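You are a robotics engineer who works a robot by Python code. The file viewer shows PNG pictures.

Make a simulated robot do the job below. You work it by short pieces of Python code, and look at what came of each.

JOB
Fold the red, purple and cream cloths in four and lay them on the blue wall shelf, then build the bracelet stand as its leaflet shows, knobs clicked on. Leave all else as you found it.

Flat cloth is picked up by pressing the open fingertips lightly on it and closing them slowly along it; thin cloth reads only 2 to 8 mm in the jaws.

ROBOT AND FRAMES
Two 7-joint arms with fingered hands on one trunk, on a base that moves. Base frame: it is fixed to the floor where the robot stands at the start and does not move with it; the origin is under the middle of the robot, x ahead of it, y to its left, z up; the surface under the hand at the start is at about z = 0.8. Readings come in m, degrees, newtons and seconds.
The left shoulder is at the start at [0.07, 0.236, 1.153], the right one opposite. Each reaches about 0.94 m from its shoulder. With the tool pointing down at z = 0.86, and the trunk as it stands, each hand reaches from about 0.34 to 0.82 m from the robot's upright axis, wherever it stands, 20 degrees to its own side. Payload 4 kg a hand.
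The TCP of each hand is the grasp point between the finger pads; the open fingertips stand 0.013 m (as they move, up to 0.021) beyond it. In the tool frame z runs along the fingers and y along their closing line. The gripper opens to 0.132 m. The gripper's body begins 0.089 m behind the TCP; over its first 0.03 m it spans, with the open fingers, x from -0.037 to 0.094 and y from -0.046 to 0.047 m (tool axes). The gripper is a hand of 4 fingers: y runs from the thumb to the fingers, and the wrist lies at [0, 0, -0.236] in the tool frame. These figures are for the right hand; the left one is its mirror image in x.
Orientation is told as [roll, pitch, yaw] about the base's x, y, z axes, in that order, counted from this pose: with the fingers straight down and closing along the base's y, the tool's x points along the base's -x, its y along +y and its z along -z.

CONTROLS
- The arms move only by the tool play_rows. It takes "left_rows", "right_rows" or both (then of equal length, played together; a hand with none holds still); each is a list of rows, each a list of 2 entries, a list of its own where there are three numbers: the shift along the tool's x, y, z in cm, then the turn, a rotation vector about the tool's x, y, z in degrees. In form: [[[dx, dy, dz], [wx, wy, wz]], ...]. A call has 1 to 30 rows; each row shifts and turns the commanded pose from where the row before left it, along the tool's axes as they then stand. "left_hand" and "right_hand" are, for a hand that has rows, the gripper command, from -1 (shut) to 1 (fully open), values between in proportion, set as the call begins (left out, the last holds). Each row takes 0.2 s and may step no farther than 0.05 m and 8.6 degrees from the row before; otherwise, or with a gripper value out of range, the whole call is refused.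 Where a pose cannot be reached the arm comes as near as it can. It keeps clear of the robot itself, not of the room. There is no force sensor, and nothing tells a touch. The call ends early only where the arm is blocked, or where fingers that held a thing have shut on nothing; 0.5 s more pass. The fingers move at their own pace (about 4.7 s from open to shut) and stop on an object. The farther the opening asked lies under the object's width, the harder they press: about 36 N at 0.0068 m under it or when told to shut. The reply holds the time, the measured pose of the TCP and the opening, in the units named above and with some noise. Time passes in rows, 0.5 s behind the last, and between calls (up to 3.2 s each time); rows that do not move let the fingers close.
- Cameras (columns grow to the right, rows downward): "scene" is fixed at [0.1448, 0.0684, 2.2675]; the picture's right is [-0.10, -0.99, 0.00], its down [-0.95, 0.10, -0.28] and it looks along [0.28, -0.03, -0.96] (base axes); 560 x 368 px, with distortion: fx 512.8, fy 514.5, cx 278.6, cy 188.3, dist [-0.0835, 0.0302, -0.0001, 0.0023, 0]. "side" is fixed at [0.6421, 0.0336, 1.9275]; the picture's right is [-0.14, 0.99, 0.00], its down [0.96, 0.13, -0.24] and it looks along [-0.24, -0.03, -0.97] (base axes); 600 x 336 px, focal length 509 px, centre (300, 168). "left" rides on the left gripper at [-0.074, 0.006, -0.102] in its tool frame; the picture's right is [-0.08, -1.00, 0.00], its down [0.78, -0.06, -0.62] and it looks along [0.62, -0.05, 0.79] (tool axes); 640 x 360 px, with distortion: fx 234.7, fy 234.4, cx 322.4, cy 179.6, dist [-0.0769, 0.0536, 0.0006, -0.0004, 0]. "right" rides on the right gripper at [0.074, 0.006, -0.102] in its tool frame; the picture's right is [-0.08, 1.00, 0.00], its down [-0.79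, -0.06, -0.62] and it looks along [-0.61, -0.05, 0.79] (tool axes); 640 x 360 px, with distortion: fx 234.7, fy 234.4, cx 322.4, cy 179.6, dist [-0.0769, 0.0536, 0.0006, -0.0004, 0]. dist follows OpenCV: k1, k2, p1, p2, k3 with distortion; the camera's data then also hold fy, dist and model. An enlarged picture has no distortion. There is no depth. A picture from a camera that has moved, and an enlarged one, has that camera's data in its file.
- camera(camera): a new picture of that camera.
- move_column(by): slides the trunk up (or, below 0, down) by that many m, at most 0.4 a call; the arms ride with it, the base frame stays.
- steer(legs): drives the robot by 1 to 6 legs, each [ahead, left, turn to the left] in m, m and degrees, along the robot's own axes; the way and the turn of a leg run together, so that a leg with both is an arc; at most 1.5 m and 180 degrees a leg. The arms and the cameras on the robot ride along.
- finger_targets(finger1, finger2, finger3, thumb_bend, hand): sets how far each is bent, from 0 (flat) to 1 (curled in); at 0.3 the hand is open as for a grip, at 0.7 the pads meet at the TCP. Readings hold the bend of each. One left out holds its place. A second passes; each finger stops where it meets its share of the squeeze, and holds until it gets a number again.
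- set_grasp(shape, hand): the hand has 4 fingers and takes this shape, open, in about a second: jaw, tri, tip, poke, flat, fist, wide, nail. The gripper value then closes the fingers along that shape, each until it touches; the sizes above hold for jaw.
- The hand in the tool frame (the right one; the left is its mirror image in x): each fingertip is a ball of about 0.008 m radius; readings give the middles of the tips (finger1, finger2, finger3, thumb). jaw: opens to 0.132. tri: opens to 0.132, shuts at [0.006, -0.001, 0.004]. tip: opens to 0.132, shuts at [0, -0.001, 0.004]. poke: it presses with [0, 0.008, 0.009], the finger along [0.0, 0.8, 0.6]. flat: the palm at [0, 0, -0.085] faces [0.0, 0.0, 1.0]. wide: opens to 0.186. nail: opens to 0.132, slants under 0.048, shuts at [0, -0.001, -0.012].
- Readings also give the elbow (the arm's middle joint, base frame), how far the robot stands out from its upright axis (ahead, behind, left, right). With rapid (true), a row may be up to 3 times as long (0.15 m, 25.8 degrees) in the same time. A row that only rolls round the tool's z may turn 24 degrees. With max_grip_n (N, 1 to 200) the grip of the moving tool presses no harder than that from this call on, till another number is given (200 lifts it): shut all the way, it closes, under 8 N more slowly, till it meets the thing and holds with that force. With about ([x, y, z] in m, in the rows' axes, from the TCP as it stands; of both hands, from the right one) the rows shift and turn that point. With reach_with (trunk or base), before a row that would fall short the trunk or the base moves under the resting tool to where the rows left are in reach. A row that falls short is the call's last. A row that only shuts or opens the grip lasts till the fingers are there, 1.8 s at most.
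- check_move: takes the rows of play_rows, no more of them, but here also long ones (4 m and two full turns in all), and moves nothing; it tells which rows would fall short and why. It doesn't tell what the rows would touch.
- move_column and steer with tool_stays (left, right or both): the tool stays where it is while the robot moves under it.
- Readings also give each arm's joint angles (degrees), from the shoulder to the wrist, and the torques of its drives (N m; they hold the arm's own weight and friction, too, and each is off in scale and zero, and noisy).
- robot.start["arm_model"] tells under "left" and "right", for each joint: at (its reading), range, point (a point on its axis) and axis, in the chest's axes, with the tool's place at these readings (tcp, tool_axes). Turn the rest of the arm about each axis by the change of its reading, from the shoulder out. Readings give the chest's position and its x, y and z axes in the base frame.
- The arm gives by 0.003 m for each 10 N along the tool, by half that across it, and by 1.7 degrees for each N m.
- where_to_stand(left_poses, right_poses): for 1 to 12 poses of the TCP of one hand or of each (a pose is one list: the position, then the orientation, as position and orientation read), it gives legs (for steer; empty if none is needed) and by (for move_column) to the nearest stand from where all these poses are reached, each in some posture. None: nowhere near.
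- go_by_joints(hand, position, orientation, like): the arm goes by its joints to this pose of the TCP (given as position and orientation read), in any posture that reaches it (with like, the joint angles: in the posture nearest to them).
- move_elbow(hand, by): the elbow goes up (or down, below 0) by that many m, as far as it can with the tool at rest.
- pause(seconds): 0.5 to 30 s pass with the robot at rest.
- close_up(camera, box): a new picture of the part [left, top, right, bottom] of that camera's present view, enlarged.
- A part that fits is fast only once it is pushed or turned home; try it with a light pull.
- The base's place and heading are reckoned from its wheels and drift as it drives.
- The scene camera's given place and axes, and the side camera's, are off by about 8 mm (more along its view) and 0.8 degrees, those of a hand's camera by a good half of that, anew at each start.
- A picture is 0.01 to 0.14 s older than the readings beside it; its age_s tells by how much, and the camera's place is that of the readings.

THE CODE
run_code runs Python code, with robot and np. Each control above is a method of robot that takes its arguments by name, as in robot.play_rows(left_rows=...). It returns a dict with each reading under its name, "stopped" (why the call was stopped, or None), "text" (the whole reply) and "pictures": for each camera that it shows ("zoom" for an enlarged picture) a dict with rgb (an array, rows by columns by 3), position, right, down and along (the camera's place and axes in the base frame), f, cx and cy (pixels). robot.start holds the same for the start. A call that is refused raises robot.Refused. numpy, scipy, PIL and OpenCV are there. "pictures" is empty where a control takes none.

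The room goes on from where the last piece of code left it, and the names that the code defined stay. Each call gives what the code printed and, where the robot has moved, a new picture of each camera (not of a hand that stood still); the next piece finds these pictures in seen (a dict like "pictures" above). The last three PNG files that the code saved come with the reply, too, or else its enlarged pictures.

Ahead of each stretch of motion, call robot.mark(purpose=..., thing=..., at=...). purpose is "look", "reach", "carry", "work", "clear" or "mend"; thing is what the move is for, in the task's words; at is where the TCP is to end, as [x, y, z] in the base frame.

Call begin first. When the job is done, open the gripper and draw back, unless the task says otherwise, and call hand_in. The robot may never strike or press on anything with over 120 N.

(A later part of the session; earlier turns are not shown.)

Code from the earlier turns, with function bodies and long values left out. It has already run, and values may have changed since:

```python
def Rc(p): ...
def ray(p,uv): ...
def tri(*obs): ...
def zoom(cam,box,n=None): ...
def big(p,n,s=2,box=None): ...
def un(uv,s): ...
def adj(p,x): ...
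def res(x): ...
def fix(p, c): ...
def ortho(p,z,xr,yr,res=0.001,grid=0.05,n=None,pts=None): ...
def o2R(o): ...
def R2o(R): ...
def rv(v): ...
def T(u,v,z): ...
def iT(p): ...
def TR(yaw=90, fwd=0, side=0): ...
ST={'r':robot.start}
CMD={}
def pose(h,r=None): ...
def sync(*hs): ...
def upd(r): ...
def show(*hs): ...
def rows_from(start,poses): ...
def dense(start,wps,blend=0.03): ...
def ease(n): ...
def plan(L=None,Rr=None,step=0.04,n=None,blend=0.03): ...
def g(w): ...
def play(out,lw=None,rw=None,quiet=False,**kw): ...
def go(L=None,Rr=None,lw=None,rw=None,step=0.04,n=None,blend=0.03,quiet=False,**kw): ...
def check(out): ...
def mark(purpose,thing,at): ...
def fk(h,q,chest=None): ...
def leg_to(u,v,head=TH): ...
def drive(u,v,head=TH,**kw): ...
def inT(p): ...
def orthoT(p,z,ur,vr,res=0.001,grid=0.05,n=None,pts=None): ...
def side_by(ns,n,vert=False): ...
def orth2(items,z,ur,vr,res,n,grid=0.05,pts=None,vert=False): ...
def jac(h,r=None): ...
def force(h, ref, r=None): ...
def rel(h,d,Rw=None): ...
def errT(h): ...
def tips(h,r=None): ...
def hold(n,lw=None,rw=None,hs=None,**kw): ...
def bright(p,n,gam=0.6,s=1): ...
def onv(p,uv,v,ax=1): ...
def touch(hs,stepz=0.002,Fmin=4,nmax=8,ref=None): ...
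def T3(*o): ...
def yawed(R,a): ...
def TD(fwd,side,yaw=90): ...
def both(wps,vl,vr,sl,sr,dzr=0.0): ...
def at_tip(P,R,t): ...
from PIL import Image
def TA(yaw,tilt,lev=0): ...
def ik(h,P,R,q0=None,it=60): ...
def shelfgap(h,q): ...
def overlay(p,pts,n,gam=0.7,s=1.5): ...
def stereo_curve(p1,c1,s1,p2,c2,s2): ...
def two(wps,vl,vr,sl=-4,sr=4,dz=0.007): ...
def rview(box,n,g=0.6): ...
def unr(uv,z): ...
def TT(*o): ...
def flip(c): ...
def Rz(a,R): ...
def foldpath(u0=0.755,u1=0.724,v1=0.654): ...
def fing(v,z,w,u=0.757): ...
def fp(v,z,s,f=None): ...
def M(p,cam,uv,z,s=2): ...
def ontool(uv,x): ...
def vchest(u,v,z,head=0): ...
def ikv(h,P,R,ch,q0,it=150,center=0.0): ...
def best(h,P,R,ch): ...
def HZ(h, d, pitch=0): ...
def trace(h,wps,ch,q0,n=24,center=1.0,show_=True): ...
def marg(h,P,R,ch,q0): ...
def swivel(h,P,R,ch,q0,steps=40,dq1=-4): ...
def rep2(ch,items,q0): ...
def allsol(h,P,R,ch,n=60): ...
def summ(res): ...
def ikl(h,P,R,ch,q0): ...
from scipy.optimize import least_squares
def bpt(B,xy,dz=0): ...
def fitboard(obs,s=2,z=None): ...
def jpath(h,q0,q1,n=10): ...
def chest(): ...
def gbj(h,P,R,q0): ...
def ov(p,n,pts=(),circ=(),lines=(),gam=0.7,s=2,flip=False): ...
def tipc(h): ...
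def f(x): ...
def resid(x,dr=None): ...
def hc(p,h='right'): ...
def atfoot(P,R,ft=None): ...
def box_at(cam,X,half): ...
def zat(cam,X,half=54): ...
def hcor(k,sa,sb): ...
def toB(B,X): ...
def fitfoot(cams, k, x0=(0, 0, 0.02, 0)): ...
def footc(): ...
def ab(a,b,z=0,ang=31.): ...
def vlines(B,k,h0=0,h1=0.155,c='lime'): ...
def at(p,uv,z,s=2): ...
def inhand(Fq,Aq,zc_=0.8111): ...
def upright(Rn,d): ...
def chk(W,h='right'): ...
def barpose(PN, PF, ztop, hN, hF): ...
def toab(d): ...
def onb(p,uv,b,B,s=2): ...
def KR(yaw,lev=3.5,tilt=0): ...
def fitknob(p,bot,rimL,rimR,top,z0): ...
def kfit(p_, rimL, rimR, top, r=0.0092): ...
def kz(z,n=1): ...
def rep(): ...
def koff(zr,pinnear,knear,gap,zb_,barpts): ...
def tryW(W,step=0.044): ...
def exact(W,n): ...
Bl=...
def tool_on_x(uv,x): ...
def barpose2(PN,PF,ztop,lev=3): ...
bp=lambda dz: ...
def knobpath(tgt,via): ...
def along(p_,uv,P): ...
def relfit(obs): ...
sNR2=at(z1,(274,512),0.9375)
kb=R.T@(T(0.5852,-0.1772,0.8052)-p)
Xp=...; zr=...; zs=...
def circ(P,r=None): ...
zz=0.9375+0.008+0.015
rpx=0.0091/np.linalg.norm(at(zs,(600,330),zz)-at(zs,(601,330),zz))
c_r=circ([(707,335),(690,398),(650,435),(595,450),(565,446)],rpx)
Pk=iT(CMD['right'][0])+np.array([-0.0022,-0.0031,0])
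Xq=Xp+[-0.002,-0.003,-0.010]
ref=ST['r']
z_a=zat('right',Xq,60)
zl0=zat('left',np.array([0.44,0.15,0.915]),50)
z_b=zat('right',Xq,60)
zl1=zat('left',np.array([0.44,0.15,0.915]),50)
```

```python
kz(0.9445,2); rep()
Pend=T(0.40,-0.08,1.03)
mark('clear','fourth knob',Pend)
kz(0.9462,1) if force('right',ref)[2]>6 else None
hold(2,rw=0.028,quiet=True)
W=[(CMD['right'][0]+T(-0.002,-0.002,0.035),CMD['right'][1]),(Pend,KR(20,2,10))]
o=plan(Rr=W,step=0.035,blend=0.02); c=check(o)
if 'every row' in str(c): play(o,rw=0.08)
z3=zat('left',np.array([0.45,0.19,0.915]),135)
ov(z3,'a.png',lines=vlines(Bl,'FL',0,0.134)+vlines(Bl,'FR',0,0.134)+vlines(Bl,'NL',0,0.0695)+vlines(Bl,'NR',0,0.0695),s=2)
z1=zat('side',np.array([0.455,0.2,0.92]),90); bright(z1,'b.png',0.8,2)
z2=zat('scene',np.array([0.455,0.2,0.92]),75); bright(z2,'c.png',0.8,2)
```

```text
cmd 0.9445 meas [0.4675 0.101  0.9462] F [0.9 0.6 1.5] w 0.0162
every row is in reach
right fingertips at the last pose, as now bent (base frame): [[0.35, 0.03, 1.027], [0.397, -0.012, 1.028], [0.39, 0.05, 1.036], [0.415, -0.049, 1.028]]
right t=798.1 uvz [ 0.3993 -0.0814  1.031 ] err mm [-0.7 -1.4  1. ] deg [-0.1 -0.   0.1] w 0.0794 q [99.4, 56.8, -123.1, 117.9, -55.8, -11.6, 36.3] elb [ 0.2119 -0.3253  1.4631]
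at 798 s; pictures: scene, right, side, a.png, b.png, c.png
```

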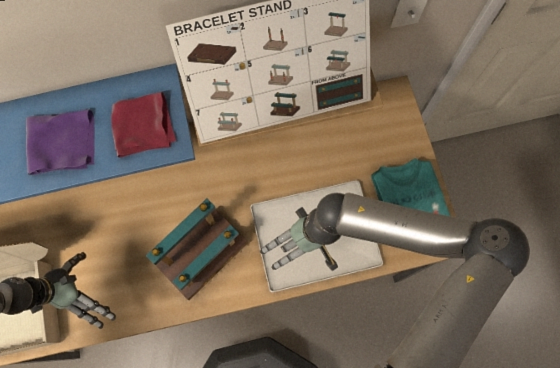

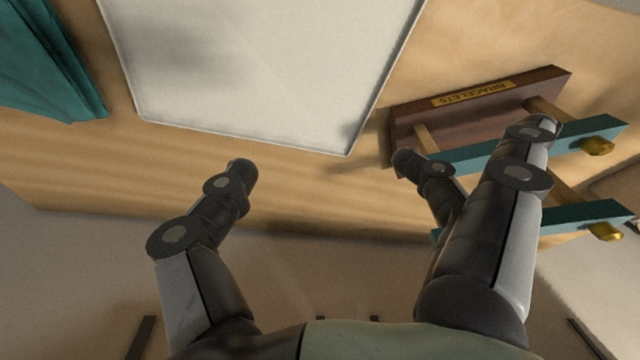

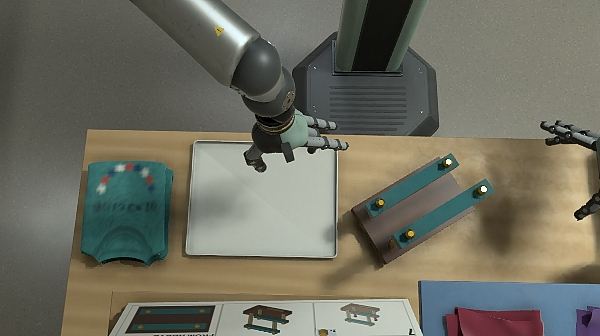

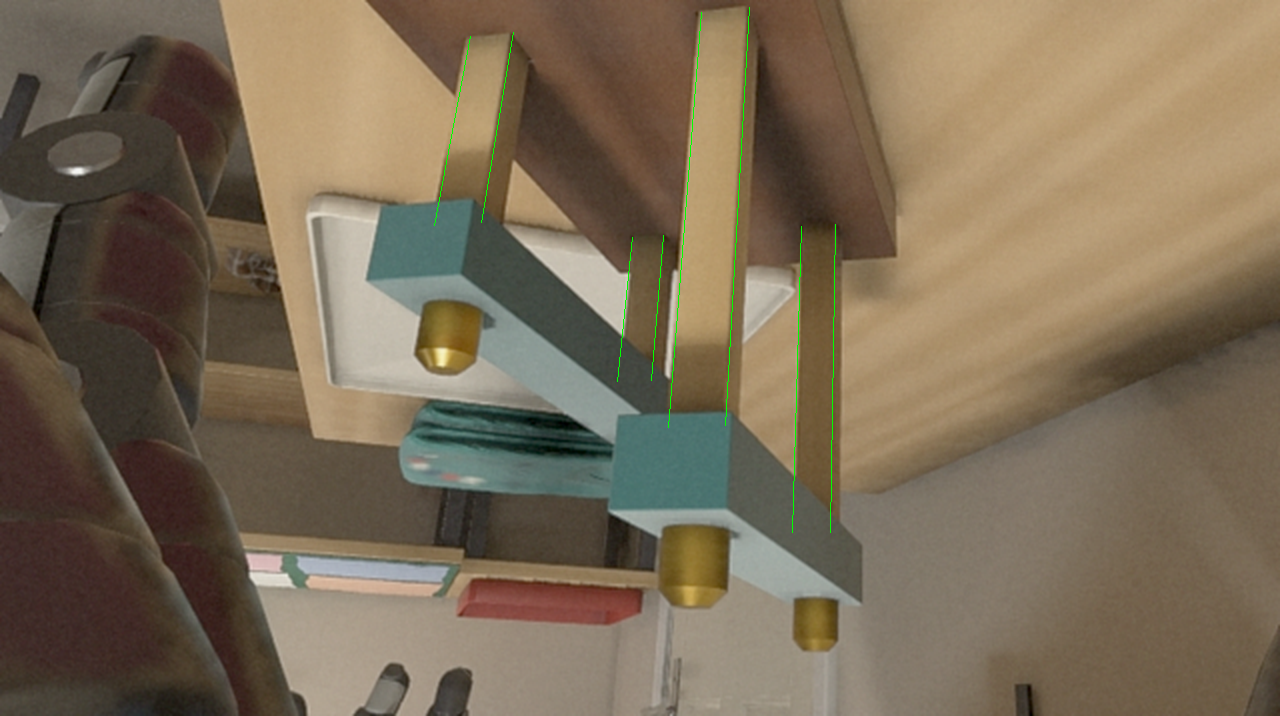

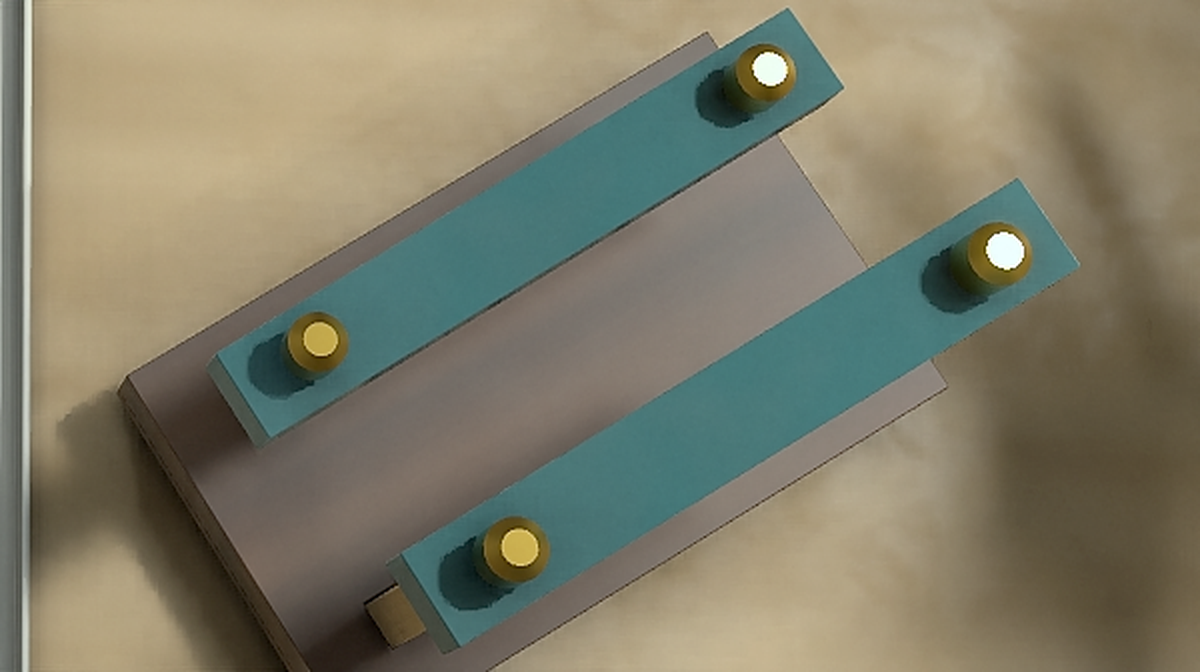

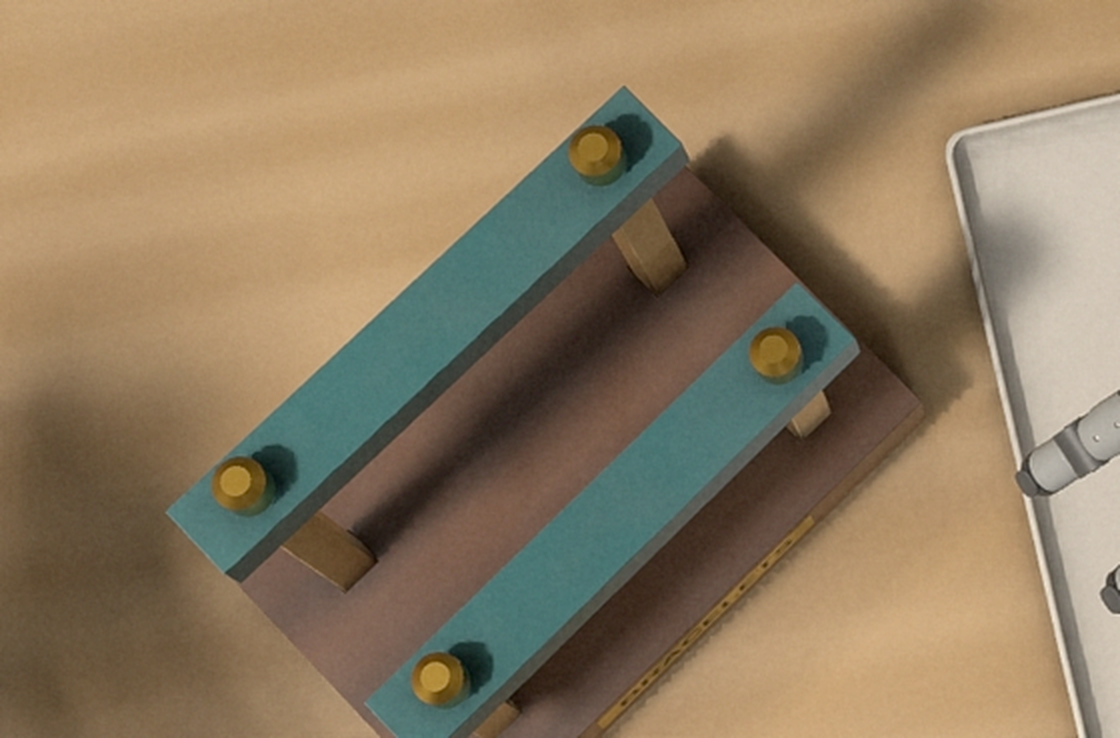

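```python
def ona(p_,uv,a,B):
    o_,v=ray(p_,un(uv,2)); o2=toB(B,iT(o_)); v2=rv([0,0,-B[3]])@iT(v); return o2+v2*(a-o2[0])/v2[0]
for nm,uv,b in [('upper near top',(727,509),0.106),('upper far top',(862,603),-0.105),('lower near top',(462,275),0.106)]:
    print(nm,(onb(z3,uv,b,Bl)*1000).round(1))
print('lower far',(ona(z3,(640,415),-0.0255,Bl)*1000).round(1),(ona(z3,(612,444),-0.0555,Bl)*1000).round(1))
s0=robot.start['pictures']; now={c:robot.camera(camera=c)['pictures'][c] for c in('scene','side')}
A=np.vstack([s0['scene']['rgb'],now['scene']['rgb']]); Image.fromarray(A.astype('u1')).resize((1120,1472),Image.LANCZOS).save('a.png')
A=np.vstack([s0['side']['rgb'],now['side']['rgb']]); Image.fromarray(A.astype('u1')).resize((1200,1344),Image.LANCZOS).save('b.png')
z=zoom('scene',[0,60,210,198]); bright(z,'c.png',0.8,2)
```

```text
upper near top [ 54.4 106.  159. ]
upper far top [  55.3 -105.   156.8]
lower near top [-24.9 106.   94.7]
lower far [-25.5 -44.6  92.6] [-55.5 -93.   91.6]
at 798 s; pictures: a.png, b.png, c.png
```

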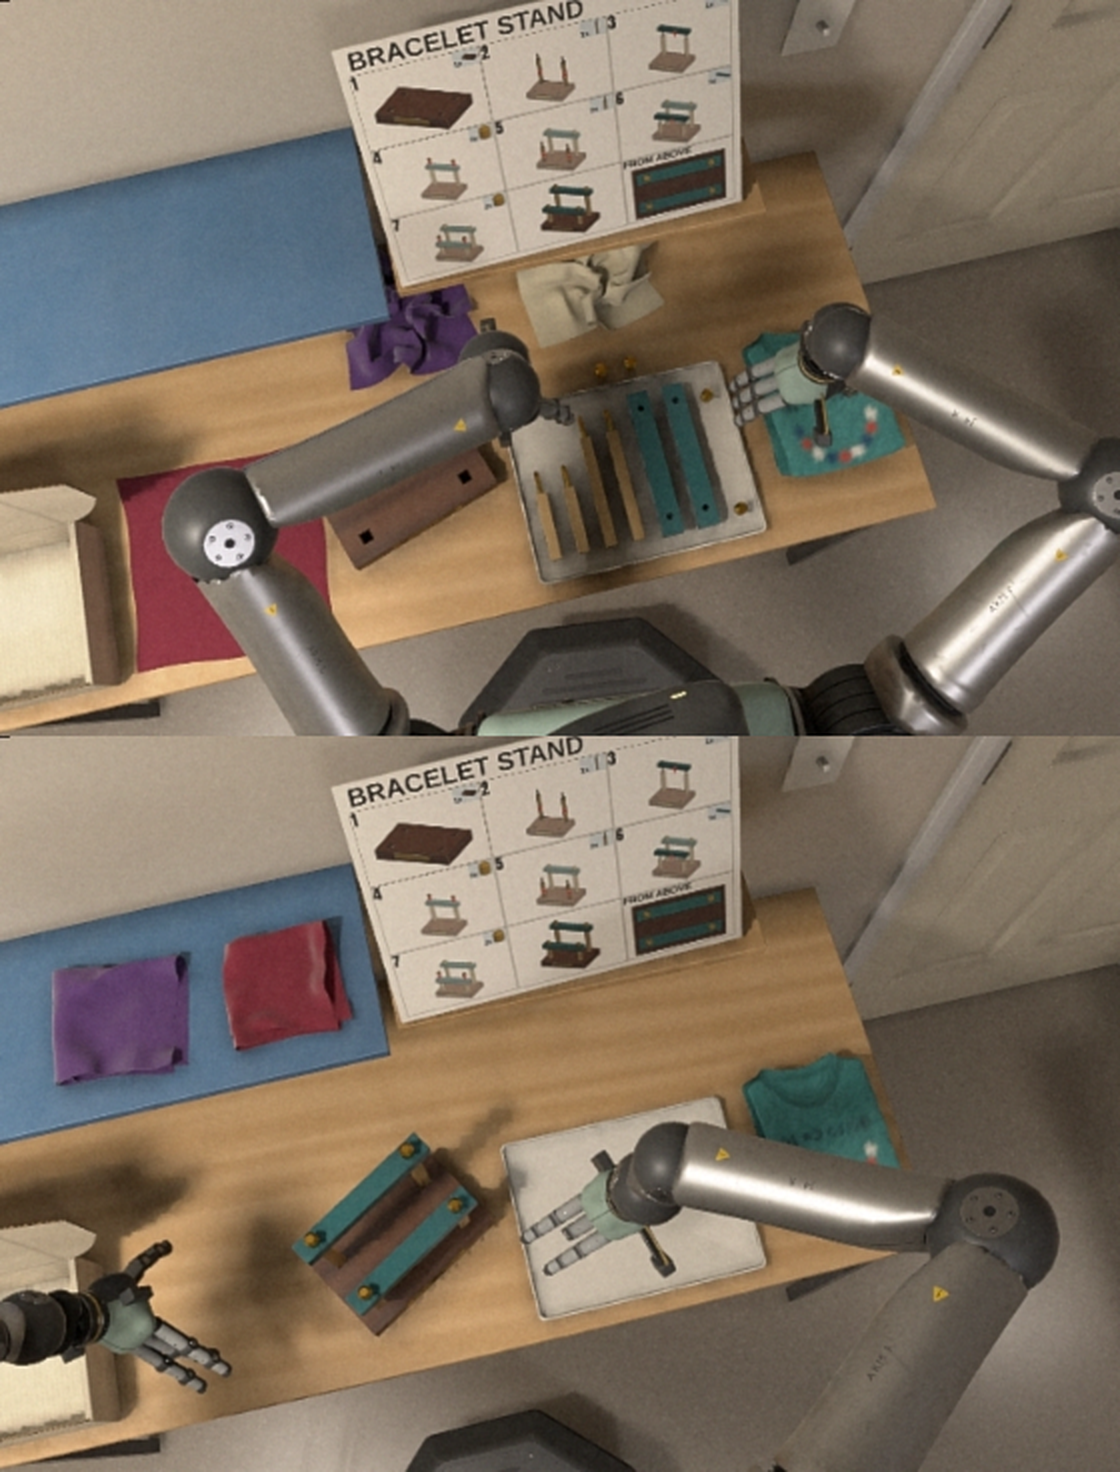

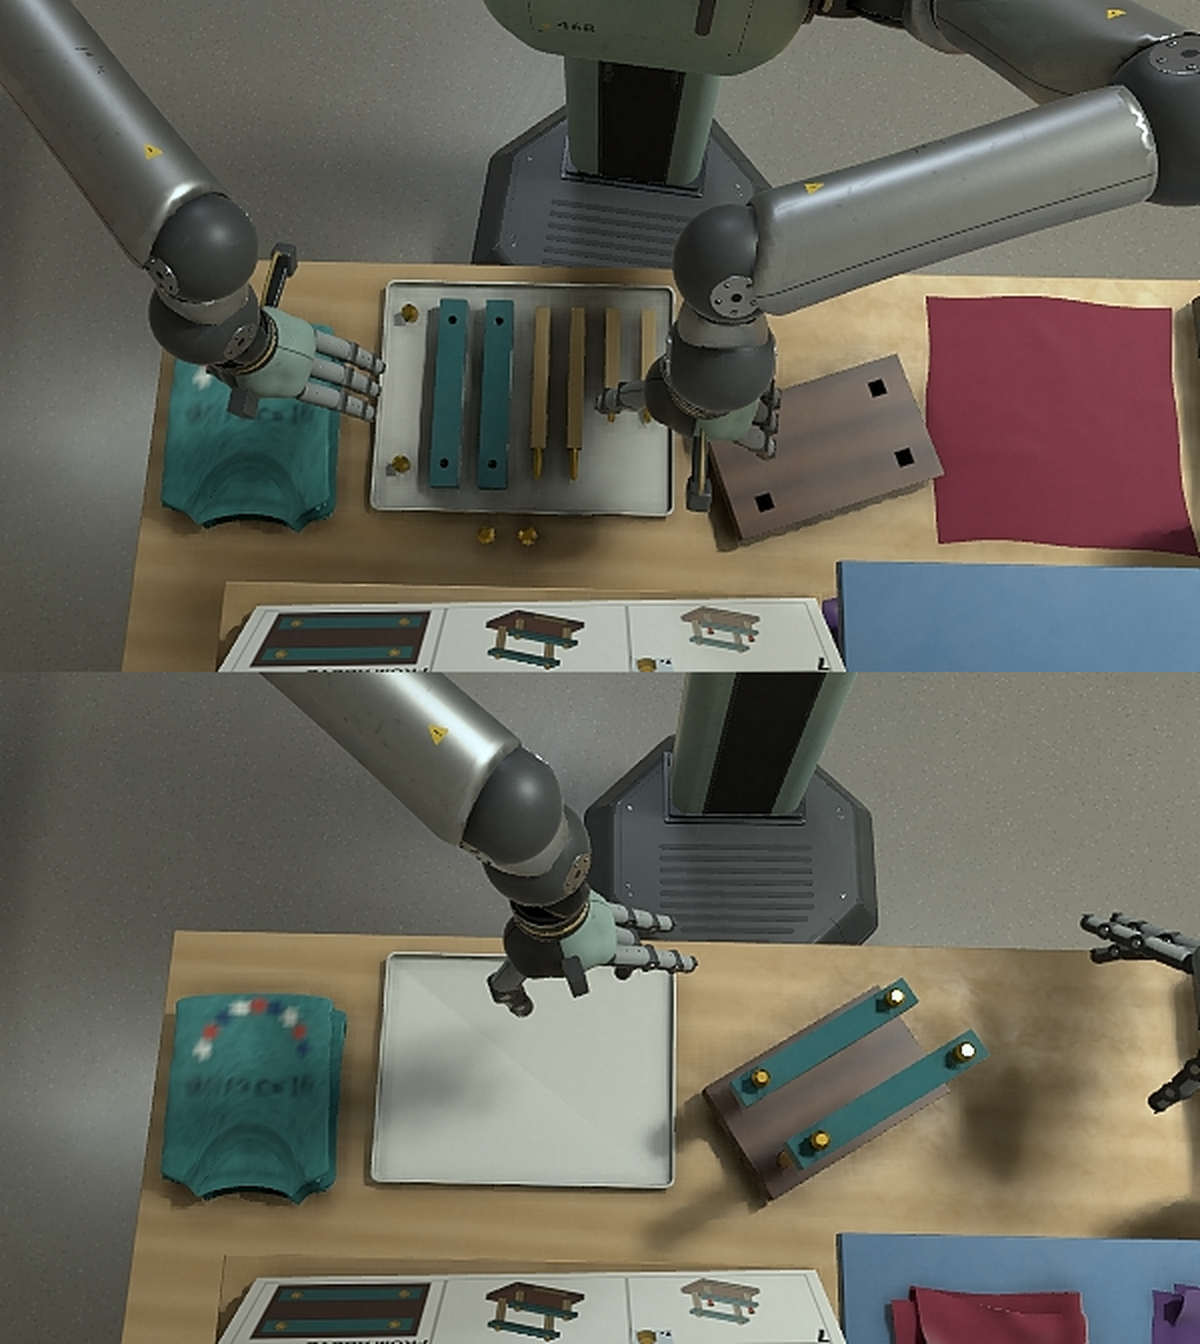

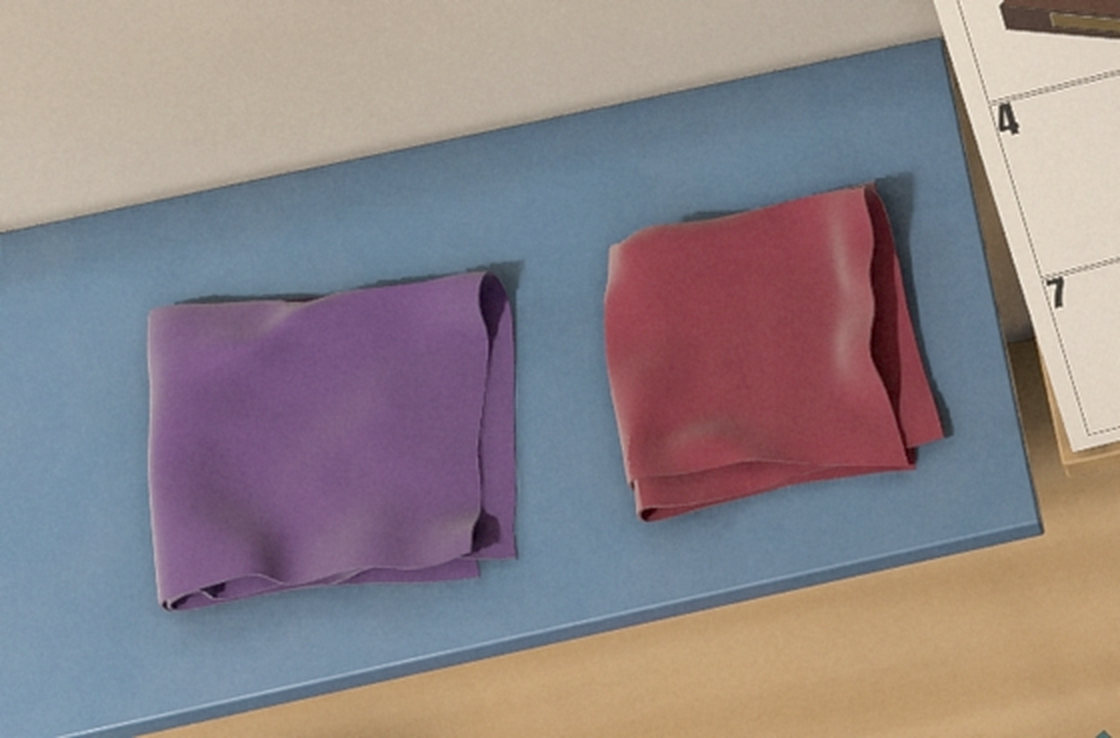

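Request:
hand_in()

```text
Handed in.
```

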